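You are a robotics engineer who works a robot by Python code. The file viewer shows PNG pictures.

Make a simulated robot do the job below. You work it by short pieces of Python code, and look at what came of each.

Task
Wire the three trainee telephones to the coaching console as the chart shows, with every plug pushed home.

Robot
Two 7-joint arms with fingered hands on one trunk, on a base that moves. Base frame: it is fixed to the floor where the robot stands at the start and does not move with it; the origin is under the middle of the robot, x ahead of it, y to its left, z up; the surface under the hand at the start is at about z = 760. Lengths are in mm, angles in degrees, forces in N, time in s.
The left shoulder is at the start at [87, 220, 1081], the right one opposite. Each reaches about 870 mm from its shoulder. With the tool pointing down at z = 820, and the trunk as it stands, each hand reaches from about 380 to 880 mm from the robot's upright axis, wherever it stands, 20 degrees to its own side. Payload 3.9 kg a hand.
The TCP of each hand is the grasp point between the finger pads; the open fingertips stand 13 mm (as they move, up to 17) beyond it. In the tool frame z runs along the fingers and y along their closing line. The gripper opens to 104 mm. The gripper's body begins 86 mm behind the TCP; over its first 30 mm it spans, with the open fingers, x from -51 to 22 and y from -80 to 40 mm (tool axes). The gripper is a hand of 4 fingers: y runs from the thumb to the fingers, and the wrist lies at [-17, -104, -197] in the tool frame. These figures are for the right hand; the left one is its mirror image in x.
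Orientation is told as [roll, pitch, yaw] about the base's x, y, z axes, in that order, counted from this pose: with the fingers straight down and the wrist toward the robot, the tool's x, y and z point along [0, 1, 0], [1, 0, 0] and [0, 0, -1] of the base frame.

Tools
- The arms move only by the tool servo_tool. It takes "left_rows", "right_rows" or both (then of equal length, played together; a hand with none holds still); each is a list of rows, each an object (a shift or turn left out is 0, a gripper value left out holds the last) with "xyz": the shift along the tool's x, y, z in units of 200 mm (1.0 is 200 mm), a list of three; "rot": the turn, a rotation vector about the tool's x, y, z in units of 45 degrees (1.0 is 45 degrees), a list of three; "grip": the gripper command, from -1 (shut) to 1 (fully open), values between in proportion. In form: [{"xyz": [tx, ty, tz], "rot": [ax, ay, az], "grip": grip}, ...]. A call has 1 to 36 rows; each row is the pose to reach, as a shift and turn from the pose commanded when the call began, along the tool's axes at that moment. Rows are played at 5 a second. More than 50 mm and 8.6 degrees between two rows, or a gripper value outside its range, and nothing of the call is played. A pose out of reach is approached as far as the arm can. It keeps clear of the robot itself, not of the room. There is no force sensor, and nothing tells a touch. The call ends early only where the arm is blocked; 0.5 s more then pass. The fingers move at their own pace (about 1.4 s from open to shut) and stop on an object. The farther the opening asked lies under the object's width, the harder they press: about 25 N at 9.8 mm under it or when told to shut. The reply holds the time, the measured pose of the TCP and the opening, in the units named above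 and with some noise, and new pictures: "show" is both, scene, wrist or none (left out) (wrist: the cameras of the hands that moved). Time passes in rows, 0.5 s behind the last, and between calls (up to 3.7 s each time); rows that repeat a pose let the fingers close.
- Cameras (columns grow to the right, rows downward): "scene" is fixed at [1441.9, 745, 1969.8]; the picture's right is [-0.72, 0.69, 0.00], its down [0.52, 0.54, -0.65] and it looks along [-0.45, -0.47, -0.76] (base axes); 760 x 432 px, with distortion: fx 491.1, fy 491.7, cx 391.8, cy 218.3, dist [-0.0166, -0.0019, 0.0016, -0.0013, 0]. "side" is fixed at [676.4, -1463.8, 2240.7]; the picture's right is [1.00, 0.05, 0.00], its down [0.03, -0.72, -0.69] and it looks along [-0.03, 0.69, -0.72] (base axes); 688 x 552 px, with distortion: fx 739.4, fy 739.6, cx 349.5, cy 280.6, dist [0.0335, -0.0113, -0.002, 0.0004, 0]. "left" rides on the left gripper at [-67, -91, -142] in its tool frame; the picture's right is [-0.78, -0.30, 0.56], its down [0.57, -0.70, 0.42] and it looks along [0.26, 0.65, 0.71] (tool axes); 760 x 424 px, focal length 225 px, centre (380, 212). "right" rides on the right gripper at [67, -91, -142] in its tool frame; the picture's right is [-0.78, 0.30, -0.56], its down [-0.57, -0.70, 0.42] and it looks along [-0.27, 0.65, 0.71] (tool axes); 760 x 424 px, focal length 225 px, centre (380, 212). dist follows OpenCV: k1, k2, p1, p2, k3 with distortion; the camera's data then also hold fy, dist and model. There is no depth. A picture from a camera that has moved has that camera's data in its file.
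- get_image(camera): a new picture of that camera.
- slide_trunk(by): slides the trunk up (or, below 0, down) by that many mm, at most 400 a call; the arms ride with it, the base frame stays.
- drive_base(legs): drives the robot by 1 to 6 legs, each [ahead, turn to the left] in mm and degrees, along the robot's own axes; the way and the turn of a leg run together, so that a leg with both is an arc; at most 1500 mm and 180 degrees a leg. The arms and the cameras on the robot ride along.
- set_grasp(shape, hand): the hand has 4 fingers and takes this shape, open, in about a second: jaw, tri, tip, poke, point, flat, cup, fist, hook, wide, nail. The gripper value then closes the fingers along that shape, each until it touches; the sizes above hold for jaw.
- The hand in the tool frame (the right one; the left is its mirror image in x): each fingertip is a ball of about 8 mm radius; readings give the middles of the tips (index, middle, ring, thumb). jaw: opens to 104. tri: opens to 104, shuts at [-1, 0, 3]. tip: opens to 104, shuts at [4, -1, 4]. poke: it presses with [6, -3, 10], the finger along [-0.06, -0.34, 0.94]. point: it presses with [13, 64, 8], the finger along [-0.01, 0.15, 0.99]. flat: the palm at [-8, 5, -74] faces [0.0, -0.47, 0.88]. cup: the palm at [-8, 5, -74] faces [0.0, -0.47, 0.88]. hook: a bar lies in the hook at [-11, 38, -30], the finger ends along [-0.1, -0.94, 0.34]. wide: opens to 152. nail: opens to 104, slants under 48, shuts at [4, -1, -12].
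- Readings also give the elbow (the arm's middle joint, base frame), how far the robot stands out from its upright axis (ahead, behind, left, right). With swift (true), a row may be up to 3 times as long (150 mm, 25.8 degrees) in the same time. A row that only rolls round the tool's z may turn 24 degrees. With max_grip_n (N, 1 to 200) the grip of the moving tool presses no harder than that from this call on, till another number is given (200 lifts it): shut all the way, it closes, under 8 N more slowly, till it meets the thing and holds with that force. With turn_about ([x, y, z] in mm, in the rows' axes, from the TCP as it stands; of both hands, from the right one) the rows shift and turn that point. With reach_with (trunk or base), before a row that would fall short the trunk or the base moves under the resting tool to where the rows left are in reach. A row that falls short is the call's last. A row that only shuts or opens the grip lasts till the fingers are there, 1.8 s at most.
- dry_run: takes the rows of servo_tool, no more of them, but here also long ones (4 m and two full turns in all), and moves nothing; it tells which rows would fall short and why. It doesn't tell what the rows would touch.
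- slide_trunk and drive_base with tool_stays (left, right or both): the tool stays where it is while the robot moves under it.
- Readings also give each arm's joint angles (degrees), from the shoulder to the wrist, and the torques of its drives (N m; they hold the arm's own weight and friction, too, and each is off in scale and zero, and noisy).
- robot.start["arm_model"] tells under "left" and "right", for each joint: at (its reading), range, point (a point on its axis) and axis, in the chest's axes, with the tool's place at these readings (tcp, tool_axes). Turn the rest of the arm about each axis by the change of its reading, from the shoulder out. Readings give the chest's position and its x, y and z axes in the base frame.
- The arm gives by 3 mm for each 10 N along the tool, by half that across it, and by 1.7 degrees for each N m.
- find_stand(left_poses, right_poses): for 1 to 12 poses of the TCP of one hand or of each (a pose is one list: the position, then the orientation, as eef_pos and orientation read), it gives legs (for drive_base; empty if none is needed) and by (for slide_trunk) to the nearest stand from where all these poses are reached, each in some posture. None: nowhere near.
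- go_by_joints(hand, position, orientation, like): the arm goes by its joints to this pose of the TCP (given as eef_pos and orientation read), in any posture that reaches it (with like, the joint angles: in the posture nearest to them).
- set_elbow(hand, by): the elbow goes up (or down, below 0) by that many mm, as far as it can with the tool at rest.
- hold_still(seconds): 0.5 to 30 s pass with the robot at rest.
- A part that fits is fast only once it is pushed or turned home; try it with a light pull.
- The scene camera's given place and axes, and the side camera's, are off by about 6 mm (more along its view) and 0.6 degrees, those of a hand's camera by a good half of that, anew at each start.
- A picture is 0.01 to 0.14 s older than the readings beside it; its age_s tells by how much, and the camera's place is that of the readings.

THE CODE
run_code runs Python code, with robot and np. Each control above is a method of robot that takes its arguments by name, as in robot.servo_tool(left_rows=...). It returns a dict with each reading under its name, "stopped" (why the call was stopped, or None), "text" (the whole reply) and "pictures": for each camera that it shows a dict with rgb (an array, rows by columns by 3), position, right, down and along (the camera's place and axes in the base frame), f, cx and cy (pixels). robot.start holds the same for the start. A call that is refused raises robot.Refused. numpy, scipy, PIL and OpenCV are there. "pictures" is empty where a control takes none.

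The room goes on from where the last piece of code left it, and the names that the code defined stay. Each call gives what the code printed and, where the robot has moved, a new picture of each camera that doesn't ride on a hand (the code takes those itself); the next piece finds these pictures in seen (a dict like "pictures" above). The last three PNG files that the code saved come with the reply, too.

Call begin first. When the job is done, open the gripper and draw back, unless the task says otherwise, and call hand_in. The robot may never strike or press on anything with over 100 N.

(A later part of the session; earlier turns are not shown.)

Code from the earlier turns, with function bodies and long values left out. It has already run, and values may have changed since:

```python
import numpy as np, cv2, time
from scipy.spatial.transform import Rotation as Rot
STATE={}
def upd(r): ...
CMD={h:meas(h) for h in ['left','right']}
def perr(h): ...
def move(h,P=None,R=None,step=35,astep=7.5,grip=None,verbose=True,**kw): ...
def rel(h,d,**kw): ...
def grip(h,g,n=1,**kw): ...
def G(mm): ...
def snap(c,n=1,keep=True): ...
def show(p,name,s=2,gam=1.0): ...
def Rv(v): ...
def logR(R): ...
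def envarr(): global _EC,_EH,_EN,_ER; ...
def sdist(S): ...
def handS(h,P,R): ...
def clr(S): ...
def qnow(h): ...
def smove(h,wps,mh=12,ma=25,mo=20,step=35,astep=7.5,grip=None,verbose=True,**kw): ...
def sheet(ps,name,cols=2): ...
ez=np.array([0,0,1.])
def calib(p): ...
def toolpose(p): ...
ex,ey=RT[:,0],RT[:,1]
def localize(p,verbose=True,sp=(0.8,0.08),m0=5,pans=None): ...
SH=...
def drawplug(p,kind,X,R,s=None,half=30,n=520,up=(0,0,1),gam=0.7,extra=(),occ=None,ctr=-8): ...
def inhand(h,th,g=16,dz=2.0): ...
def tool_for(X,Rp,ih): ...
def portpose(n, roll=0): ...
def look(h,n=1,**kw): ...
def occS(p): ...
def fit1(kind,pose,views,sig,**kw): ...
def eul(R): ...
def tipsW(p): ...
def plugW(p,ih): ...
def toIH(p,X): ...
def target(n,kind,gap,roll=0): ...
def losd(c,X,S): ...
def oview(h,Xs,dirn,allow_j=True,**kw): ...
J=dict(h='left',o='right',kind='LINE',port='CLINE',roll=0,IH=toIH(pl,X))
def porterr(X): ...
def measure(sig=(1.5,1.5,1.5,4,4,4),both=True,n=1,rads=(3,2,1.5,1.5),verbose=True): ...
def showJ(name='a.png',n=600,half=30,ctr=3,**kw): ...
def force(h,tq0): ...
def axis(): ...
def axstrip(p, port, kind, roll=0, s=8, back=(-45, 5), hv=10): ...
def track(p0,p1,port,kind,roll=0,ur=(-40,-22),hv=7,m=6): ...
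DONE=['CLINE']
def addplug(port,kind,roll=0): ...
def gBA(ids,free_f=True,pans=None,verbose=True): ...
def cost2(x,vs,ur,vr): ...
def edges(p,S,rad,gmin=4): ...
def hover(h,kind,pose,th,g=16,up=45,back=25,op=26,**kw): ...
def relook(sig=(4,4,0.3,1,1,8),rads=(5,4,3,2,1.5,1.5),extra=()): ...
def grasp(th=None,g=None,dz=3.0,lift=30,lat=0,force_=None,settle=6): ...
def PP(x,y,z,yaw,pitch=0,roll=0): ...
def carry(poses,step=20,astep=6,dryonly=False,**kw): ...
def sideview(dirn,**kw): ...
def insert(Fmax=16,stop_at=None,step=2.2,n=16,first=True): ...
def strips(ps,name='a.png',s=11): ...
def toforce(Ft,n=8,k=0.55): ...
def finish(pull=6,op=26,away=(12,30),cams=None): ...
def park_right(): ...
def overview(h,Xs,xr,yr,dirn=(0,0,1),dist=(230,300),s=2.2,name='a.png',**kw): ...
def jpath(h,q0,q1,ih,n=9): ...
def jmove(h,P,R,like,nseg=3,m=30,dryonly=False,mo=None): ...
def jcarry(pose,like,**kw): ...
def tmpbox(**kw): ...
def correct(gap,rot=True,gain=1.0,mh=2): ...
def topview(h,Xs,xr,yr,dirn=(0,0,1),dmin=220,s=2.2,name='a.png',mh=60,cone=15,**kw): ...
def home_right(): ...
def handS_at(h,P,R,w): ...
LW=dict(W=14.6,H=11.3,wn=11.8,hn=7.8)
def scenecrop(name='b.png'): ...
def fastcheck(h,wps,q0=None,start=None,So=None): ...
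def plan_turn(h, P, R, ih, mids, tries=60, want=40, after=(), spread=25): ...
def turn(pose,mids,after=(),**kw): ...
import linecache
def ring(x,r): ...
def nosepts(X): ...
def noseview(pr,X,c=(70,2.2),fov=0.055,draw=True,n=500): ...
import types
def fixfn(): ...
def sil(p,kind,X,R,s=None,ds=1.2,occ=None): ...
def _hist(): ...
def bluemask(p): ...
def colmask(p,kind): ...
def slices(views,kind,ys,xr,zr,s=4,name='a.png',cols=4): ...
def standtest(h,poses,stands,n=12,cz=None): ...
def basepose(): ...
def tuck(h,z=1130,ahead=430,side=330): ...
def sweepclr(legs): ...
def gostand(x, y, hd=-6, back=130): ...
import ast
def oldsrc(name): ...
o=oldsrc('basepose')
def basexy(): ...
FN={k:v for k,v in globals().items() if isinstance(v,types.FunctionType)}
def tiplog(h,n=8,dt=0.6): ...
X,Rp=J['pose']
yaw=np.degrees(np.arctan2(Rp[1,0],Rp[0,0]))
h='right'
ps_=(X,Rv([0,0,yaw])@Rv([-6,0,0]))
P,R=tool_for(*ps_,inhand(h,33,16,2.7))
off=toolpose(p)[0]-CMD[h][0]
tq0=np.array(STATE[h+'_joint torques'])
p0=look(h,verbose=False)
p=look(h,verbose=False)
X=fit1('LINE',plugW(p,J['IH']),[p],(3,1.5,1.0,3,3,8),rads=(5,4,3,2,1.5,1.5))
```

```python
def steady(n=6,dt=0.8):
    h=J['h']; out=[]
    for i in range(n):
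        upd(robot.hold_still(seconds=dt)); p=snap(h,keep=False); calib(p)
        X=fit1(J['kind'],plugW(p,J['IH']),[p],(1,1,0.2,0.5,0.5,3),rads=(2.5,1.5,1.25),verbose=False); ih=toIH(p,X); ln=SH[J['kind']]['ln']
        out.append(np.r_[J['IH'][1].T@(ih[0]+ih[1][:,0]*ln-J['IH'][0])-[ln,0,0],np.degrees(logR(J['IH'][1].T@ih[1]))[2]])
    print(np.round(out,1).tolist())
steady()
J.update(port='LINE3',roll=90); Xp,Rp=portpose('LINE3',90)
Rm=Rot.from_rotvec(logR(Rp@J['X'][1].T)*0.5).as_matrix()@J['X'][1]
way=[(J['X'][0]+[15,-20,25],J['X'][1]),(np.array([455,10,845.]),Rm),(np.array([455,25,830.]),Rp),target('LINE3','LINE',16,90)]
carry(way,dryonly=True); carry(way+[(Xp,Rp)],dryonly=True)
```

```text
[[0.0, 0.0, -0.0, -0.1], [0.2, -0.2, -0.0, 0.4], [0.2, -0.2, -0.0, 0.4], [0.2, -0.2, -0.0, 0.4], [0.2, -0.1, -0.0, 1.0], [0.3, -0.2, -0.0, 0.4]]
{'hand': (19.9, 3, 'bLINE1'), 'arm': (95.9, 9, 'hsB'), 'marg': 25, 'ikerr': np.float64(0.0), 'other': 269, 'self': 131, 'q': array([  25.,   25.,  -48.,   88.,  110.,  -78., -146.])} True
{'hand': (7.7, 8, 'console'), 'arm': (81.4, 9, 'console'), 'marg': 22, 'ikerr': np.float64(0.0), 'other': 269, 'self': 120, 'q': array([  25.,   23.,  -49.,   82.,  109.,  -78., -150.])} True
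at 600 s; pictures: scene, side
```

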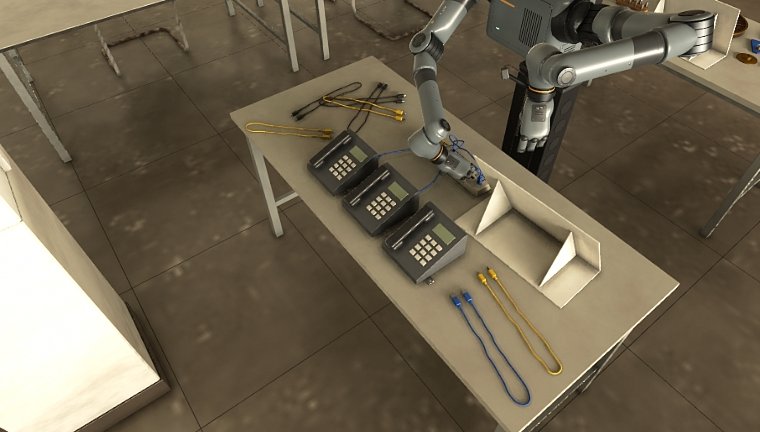

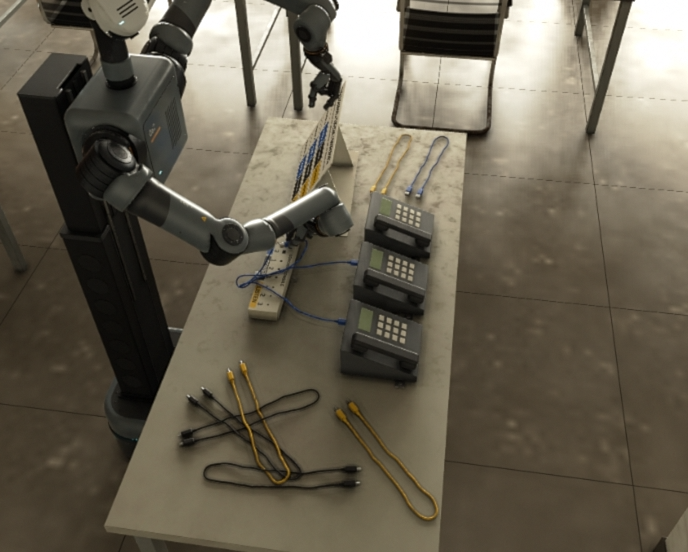

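```python
carry(way,step=10,astep=5,mh=8,verbose=False); print(qnow('right'),np.array(STATE['right_fingertips'])[[0,3]].ravel())
Xp,Rp=portpose('LINE3',90)
okv=oview('left',[Xp+ez*5,Xp+ez*22],[-0.9,0.15,0.35],Xown=[Xp-ex*30,Xp-ey*30-ex*20,Xp+ez*40])
measure(sig=(2,2,2,4,4,5),rads=(4,3,2,1.5,1.5)); showJ(n=700,half=40,ctr=3); scenecrop()
```

```text
[  24.5   25.1  -47.5   88.6  109.5  -78.  -145.2] [  7.    7.5   4.   -0.5 -14.3   2.7]
  cand 5.49 pen 0.0 L 202 ang 44 [243.  90. 824.] [ 9. 61. 78.] [ -47.   13.   -2.  128. -145.   93. -107.]
loc 203 right {'con': 7} out 3 med 0.14 d [ 0.69 -0.69 -0.59  0.    0.01  0.03]
loc 204 left {'con': 15} out 0 med 0.06 d [ 0.19 -0.84  0.18 -0.01  0.03  0.  ]
fit LINE [(203, 43, 55), (204, 115, 190)] dx [-0.32 -0.91 -1.87 -0.13  0.64  3.23] sd [0.13 0.09 0.1  0.73 0.31 0.23] {}
   TIP (in, y, z) [-17.66   0.53  -2.75] ANG [-0.28  0.58  3.27] fingers [  7.    7.5   4.   -0.5 -14.3   2.7] perr [-1.02  0.09  2.09]
at 611 s; pictures: scene, side, a.png, b.png
```

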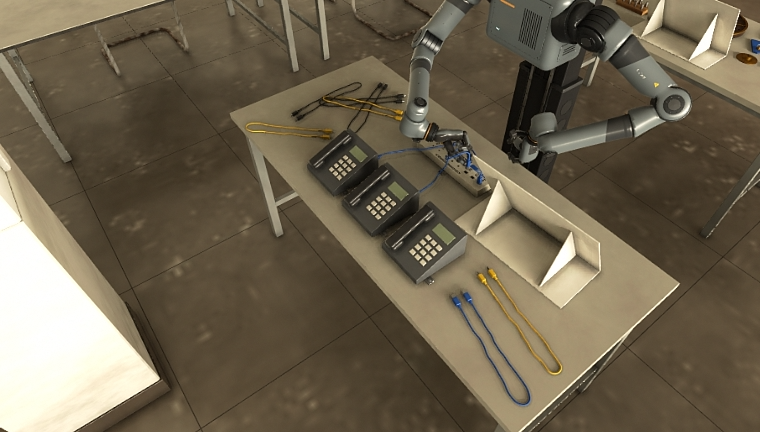

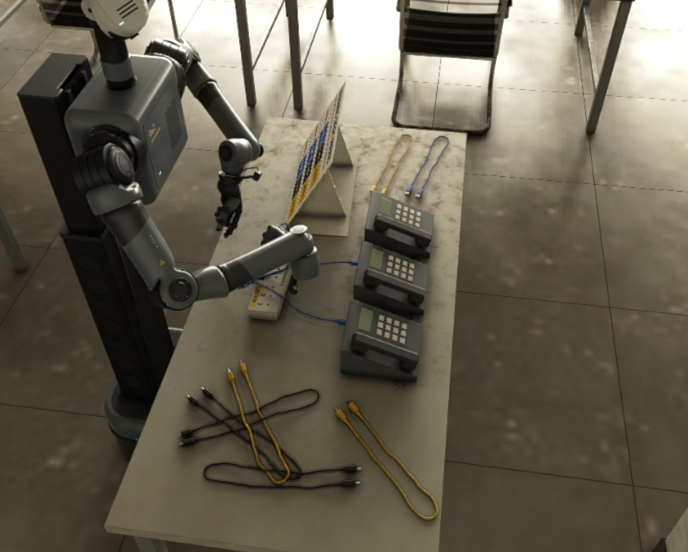

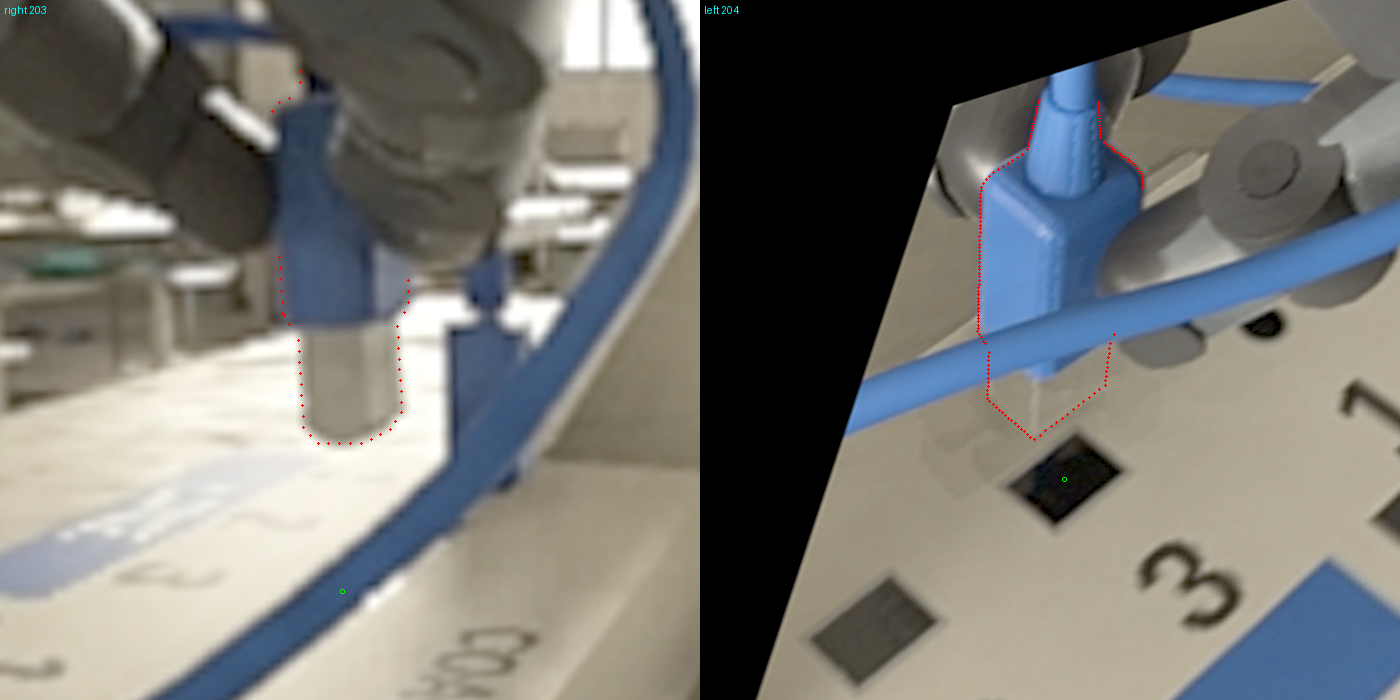

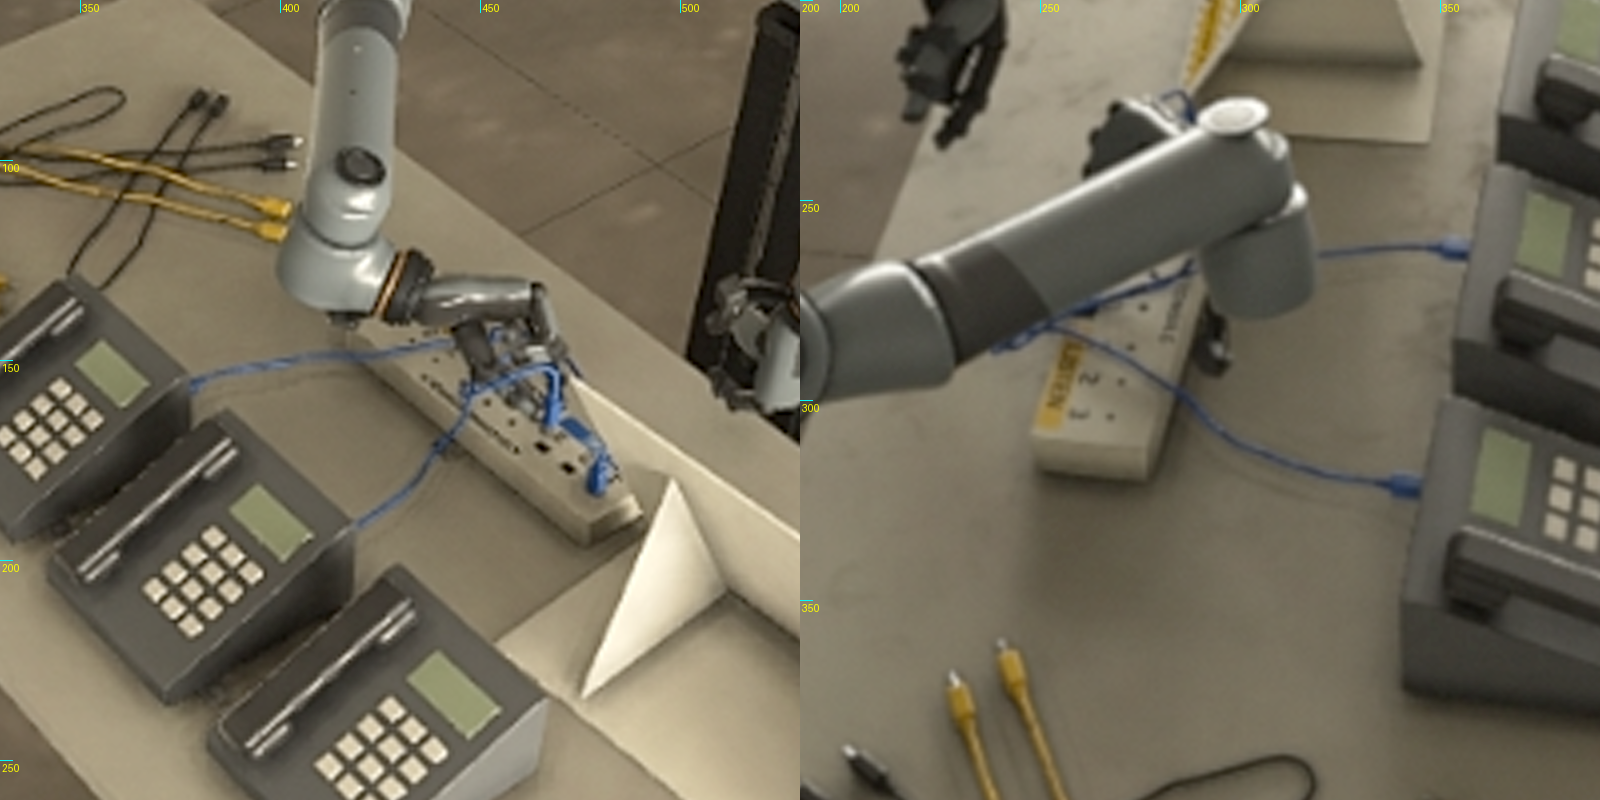

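```python
correct(4,rot=True); upd(robot.hold_still(seconds=1.0))
measure(sig=(1.5,1.5,1.5,2,2,3),rads=(3,2,1.5,1.5),n=2); showJ(n=700,half=28,ctr=6)
```

```text
to home: clr (5.5, 8, 'console') (78.7, 9, 'console') other 121 marg 23
loc 205 right {'con': 4} out 2 med 0.15 d [ 0.74 -0.47  0.05  0.08 -0.01 -0.01]
loc 206 left {'con': 17} out 0 med 0.04 d [ 0.04 -0.72  0.2  -0.04  0.01  0.01]
fit LINE [(205, 37, 59), (206, 108, 165)] dx [ 0.66  0.21  0.36  0.93  0.86 -0.75] sd [0.14 0.09 0.1  0.7  0.22 0.18] {}
   TIP (in, y, z) [-3.52  0.09 -0.15] ANG [ 1.21  1.08 -0.84] fingers [  7.    7.5   4.   -0.5 -14.3   2.7] perr [-0.76  0.12 -0.43]
at 613 s; pictures: scene, side, a.png
```

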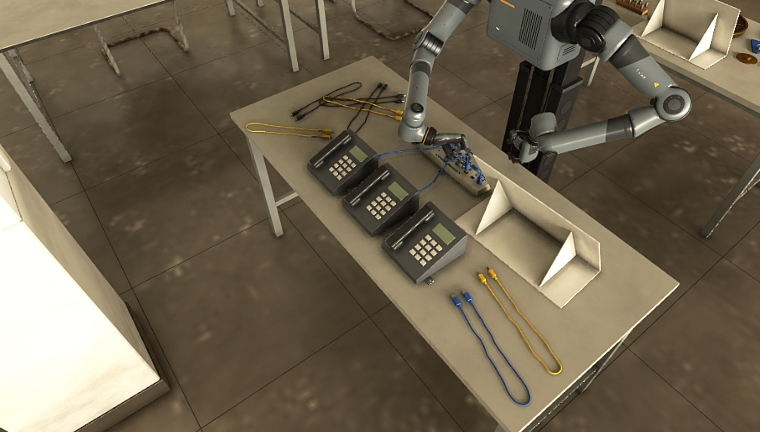

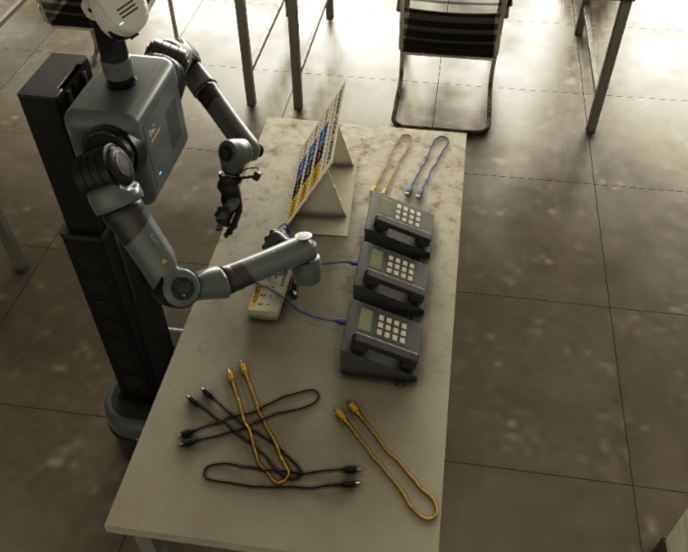

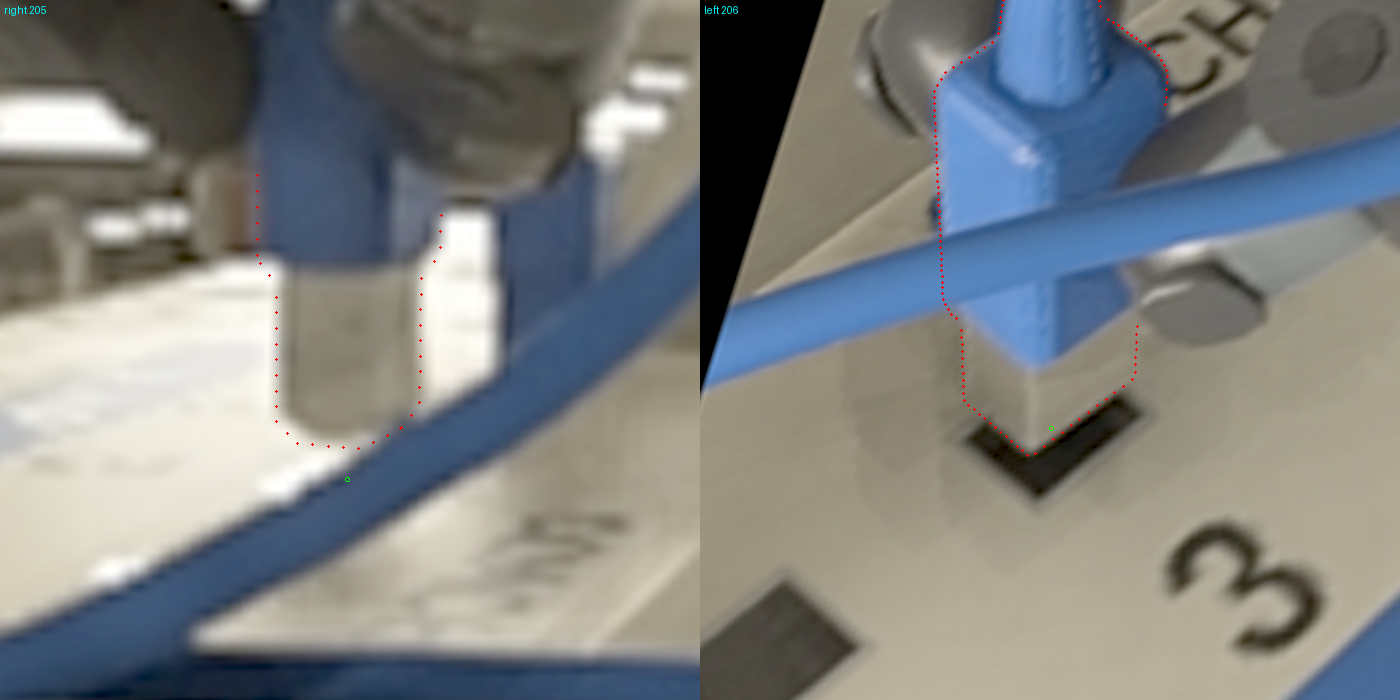

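```python
def insert2(Fmax=14,stop_at=None,step=1.5,n=20,first=True,tiltmax=5,gap0=1.0):
    h=J['h']; ln=SH[J['kind']]['ln']; Rp=axis()
    if first:
        correct(gap0,rot=False); upd(robot.hold_still(seconds=0.5)); J['tq0']=np.array(STATE[h+'_joint torques']); J['F']=np.zeros(3); J['adv']=0; J['pics']=[]; J['IH0']=J['IH']; J['lat']=np.zeros(2); J['ang0']=porterr(J['X'])[1]
    for k in range(n):
        F=J['F']; lat=np.clip(-F[1:]*0.12,-0.3,0.3)*(np.abs(F[1:])>2.5); lat=np.clip(J['lat']+lat,-1.2,1.2)-J['lat']; J['lat']+=lat
        move(h,CMD[h][0]+Rp@[step,*lat],step=1.2,verbose=False); J['adv']+=step
        upd(robot.hold_still(seconds=0.5)); F=J['F']=Rp.T@force(h,J['tq0']); vs=[localize(snap(h),False),localize(snap(J['o']),False)]; p=vs[0]; J['pics'].append(vs)
        tip0,_=porterr(plugW(p,J['IH0']))
        X=fit1(J['kind'],plugW(p,J['IH']),vs,(1.2,1,0.8,1,2,3),rads=(2.5,1.5,1.25),verbose=False); J['IH']=toIH(p,X); J['X']=X; J['vs']=vs; tip,ang=porterr(X); J['tip']=tip
        print('adv %.1f F'%J['adv'],F.round(1),'rigid',tip0.round(1),'fit',tip.round(1),ang.round(1),'thumb',STATE[h+'_fingertips'][3],STATE[h+'_finger_gap'])
        if np.linalg.norm(ang[1:])>tiltmax: print('TILT'); return False
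        if tip[0]<2.0 and (F[0]>4.5 or tip0[0]-tip[0]>3): print('JAM at the mouth'); return False
        if stop_at is not None and tip[0]>=stop_at: return True
        if F[0]>=Fmax: return tip[0]>ln-2
        if tip0[0]-tip[0]>6 or tip0[0]>ln+5: print('slipping?'); return False
    return False
FN['insert2']=insert2
print(insert2(stop_at=6,n=8)); showJ(n=700,half=28,ctr=0)
```

```text
adv 1.5 F [-0.   0.1 -0.1] rigid [ 0.4  0.4 -0.1] fit [ 0.3  0.2 -0.1] [ 1.3  1.5 -1.6] thumb [-0.5, -14.3, 2.7] 4.8
adv 3.0 F [0.2 0.2 0.3] rigid [ 1.9 -0.4  0.2] fit [ 1.2 -0.4  0.2] [ 0.7  1.1 -1.4] thumb [-0.5, -14.3, 2.7] 4.8
adv 4.5 F [1.2 0.2 0.2] rigid [ 2.9 -0.3  0.1] fit [ 2.3 -0.3  0. ] [ 0.7  1.1 -0.9] thumb [-0.5, -14.3, 2.7] 4.8
adv 6.0 F [ 1.9  1.5 -0.7] rigid [ 4.5 -0.9  0.4] fit [3.4 0.3 0.3] [0.7 1.  1.8] thumb [-2.1, -13.4, 2.9] 4.1
adv 7.5 F [ 3.6  2.4 -1. ] rigid [ 6.1 -1.3  0.5] fit [4.4 0.4 0.3] [1.1 0.6 3.3] thumb [-3.0, -11.8, 2.3] 2.5
adv 9.0 F [ 4.6  3.3 -1.6] rigid [ 6.3 -1.2  0.1] fit [4.4 0.3 0.2] [1.5 0.4 3. ] thumb [-3.0, -11.8, 2.3] 2.5
adv 10.5 F [ 3.9  2.6 -2. ] rigid [ 8.2 -1.1 -0.3] fit [6.7 0.5 0.2] [ 1.6 -0.8  3.5] thumb [-3.0, -11.8, 2.3] 2.5
True
at 622 s; pictures: scene, side, a.png
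```

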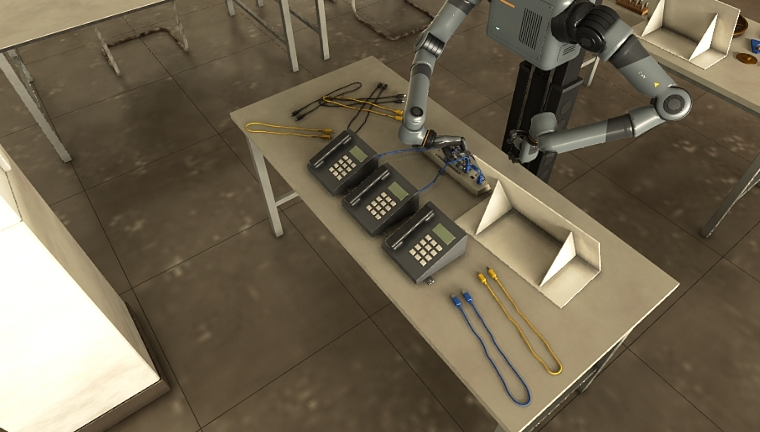

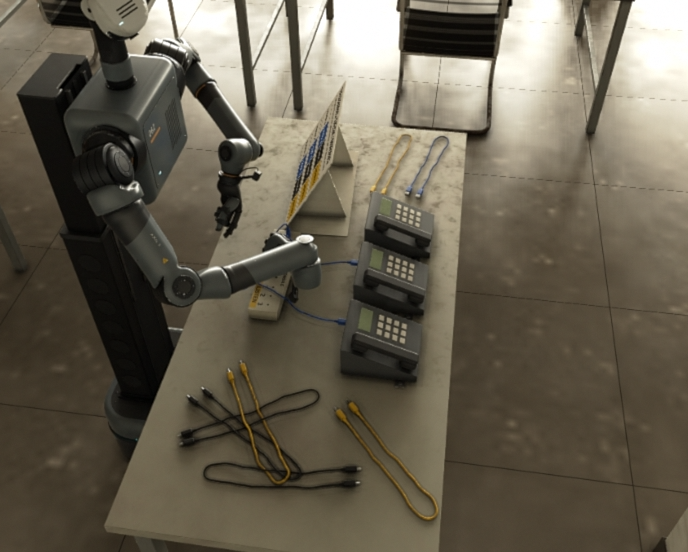

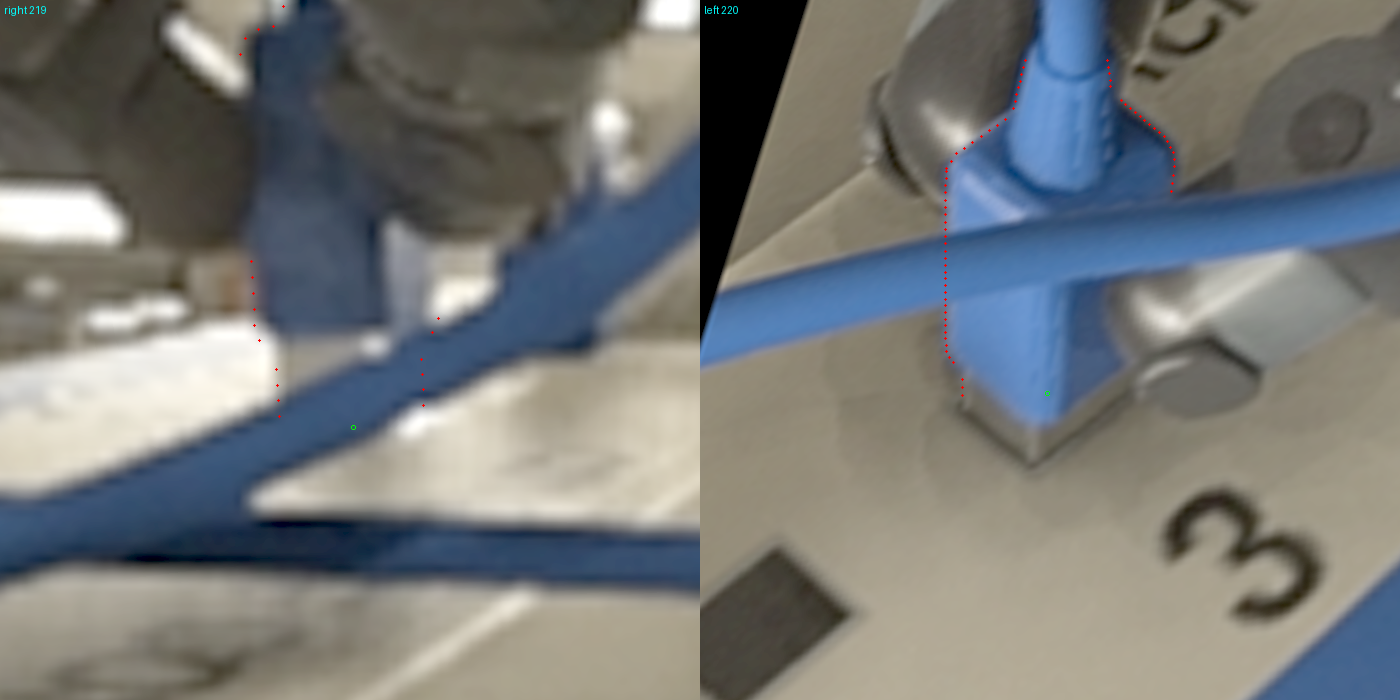

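```python
src=oldsrc('insert2')[-1][1].replace("F=J['F']; lat=np.clip(-F[1:]*0.12,-0.3,0.3)*(np.abs(F[1:])>2.5); lat=np.clip(J['lat']+lat,-1.2,1.2)-J['lat']; J['lat']+=lat",
 "tip,ang=porterr(J['X']); lat=np.clip(np.radians([ang[2],-ang[1]])*20*0.7,-0.8,0.8)*(tip[0]>2.5); lat=np.clip(J['lat']+lat,-4,4)-J['lat']; J['lat']+=lat")
exec(src); FN['insert2']=insert2; INS2=src
grip('right',-1,1,max_grip_n=20)
print(insert2(first=False,Fmax=14,step=1.8,n=10,tiltmax=7)); showJ(n=700,half=28,ctr=0)
```

```text
adv 12.3 F [ 5.5  4.  -1.6] rigid [ 9.1 -1.9 -0. ] fit [ 6.6  0.  -0. ] [ 2.  -0.5  3.8] thumb [-4.3, -11.3, 1.9] 1.4
adv 14.1 F [ 9.2  5.2 -2.5] rigid [10.3 -0.9 -0.3] fit [7.9 0.5 0.3] [ 1.4 -0.2  3.6] thumb [-4.3, -11.3, 1.9] 1.4
adv 15.9 F [ 9.8  6.1 -3.2] rigid [10.5 -0.5  0.9] fit [7.8 0.5 0.1] [1.2 1.3 3.7] thumb [-4.3, -11.3, 1.9] 1.3
adv 17.7 F [11.2  6.4 -3.3] rigid [11.8  0.9  1. ] fit [9.6 1.2 0.6] [0.8 2.1 3.1] thumb [-3.8, -9.4, 2.4] 1.3
adv 19.5 F [12.9  6.9 -3.9] rigid [13.5  0.2 -0.2] fit [9.6 0.5 0.1] [0.9 1.4 2.5] thumb [-3.8, -9.4, 2.4] 1.3
adv 21.3 F [10.2  7.  -4.1] rigid [16.3  0.9 -0.7] fit [12.8  0.2 -0. ] [ 0.7 -0.   1.3] thumb [-4.4, -9.0, 2.3] 1.2
adv 23.1 F [11.3  6.6 -3.9] rigid [17.9  0.7 -0.5] fit [13.8  0.1 -0.2] [1.1 0.5 1.3] thumb [-4.4, -9.0, 2.3] 1.2
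adv 24.9 F [14.6  5.5 -4.6] rigid [18.2  0.5 -0.5] fit [13.5  0.2 -0.1] [ 1.3 -0.2  2. ] thumb [-4.4, -9.0, 2.3] 1.2
True
at 632 s; pictures: scene, side, a.png
```

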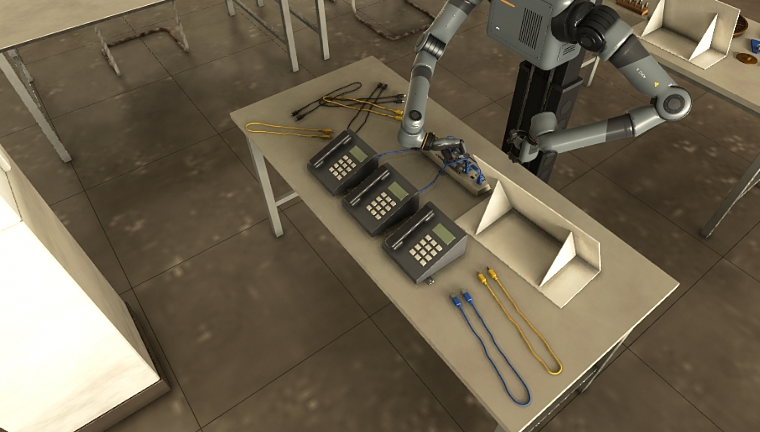

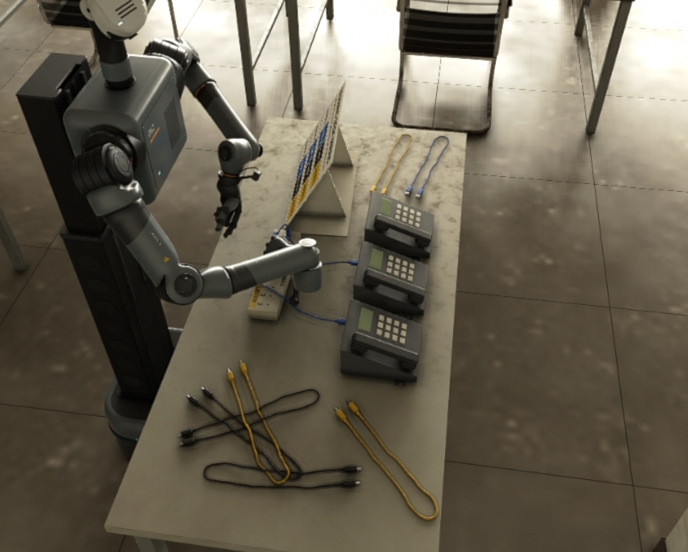

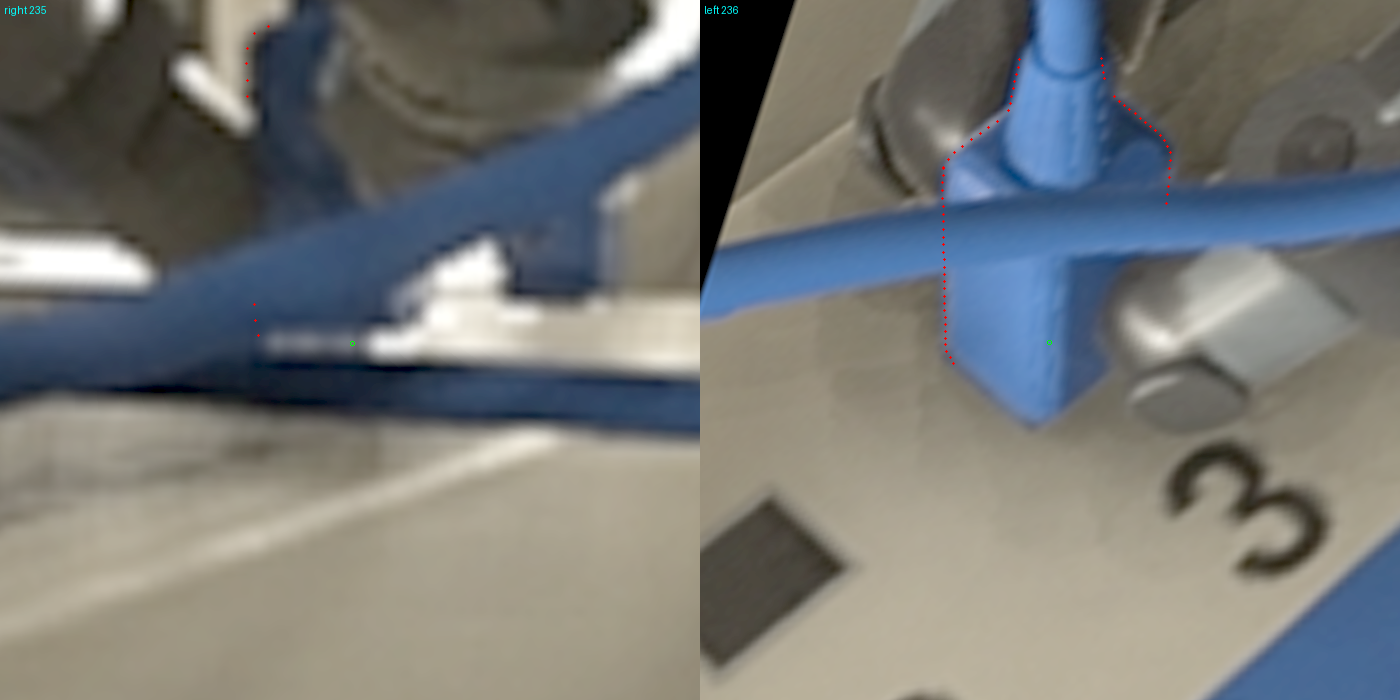

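```python
finish(pull=6,op=24,away=(14,32),cams=('left',)); print(DONE); scenecrop('b.png')
```

```text
pull [-5.2  3.5 -0.4] moved [(np.float64(0.0), 1.0)]
fit LINE [(239, 83, 112)] dx [ 0.64  0.13  0.05 -0.62 -0.34 -0.01] sd [0.35 0.19 0.19 1.06 0.54 0.51] {}
SEATED gap 0.14 (array([13.14,  0.13,  0.2 ]), array([-0.62, -0.34, -0.01]))
['CLINE', 'BLINE', 'LINE1', 'LINE3']
at 639 s; pictures: scene, side, a.png, b.png
```

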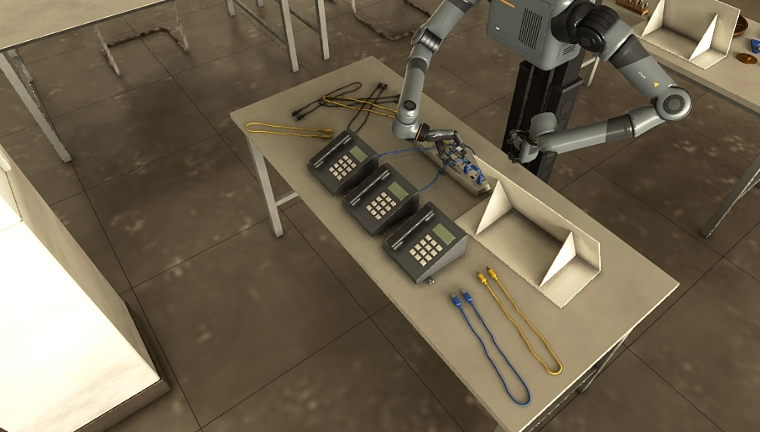

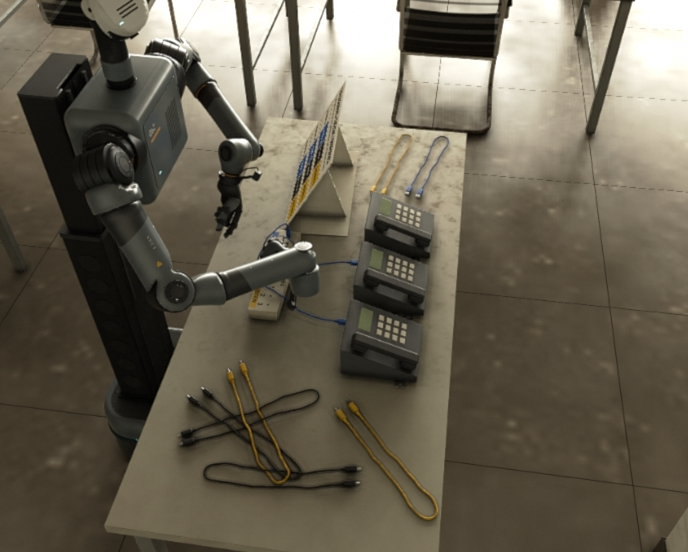

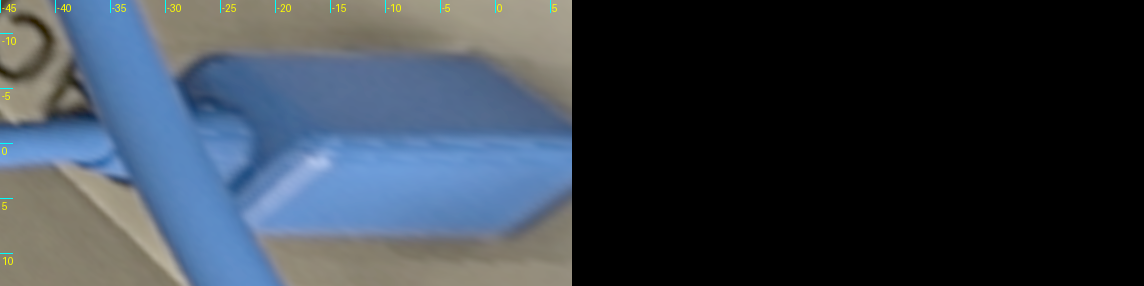

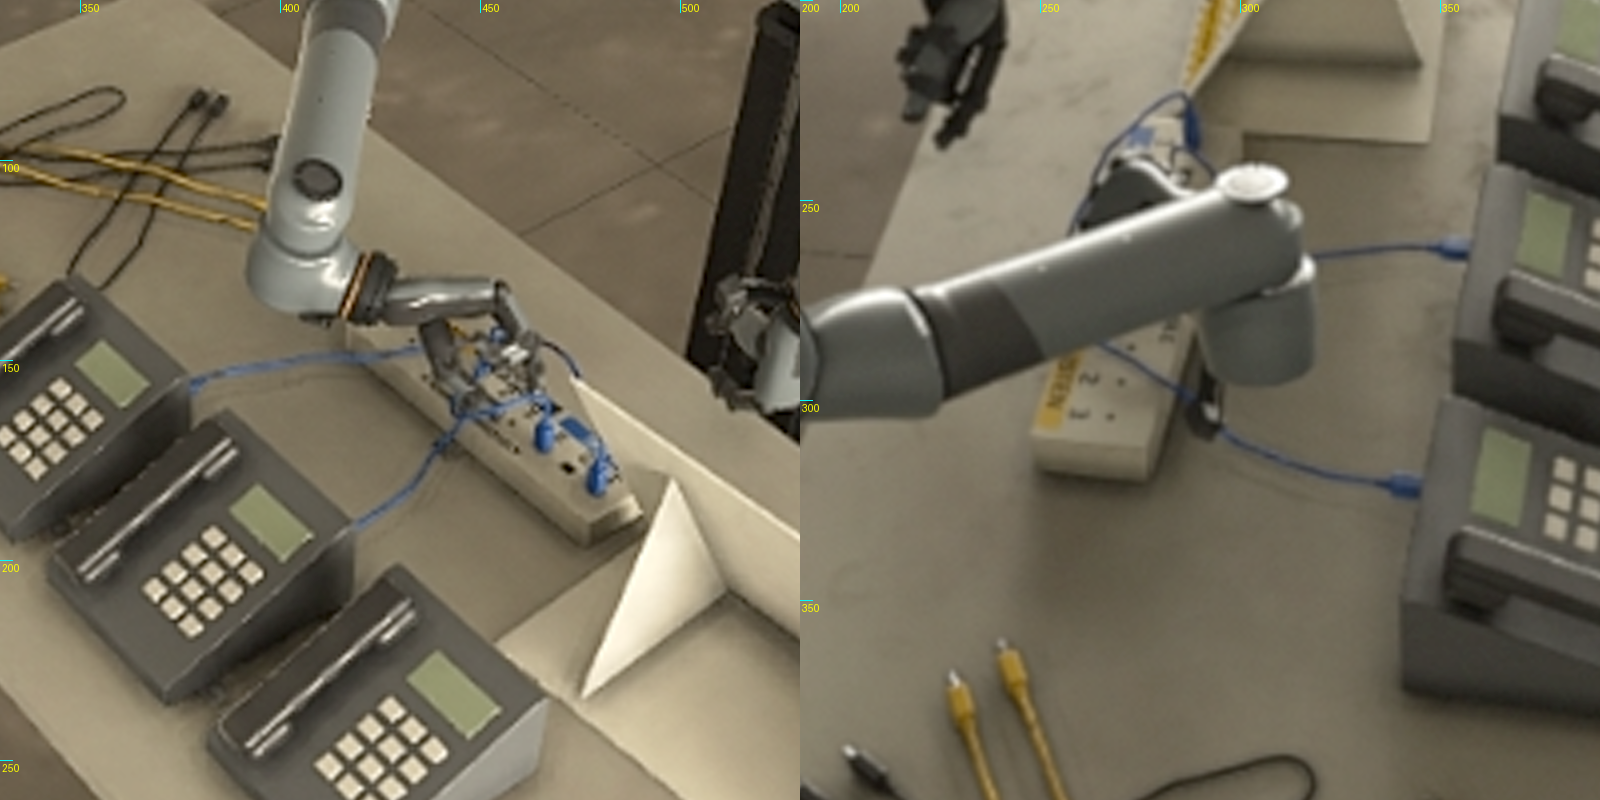

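```python
SH['LINE'].update(LW)
smove('right',[(CMD['right'][0]+[0,-20,30],CMD['right'][1]),(CMD['right'][0]+[0,-40,90],CMD['right'][1])],mh=5,step=10,verbose=False); scenecrop('a.png')
smove('right',[(CMD['right'][0]+[0,-80,90],CMD['right'][1])],mh=5,step=20,verbose=False); scenecrop('b.png'); p=look('right'); show(p,'c.png',1.5,gam=0.7)
```

```text
loc 240 right {'con': 25} out 1 med 0.08 d [ 0.09 -1.    0.61 -0.01 -0.04  0.02]
at 644 s; pictures: scene, side, a.png, b.png, c.png
```

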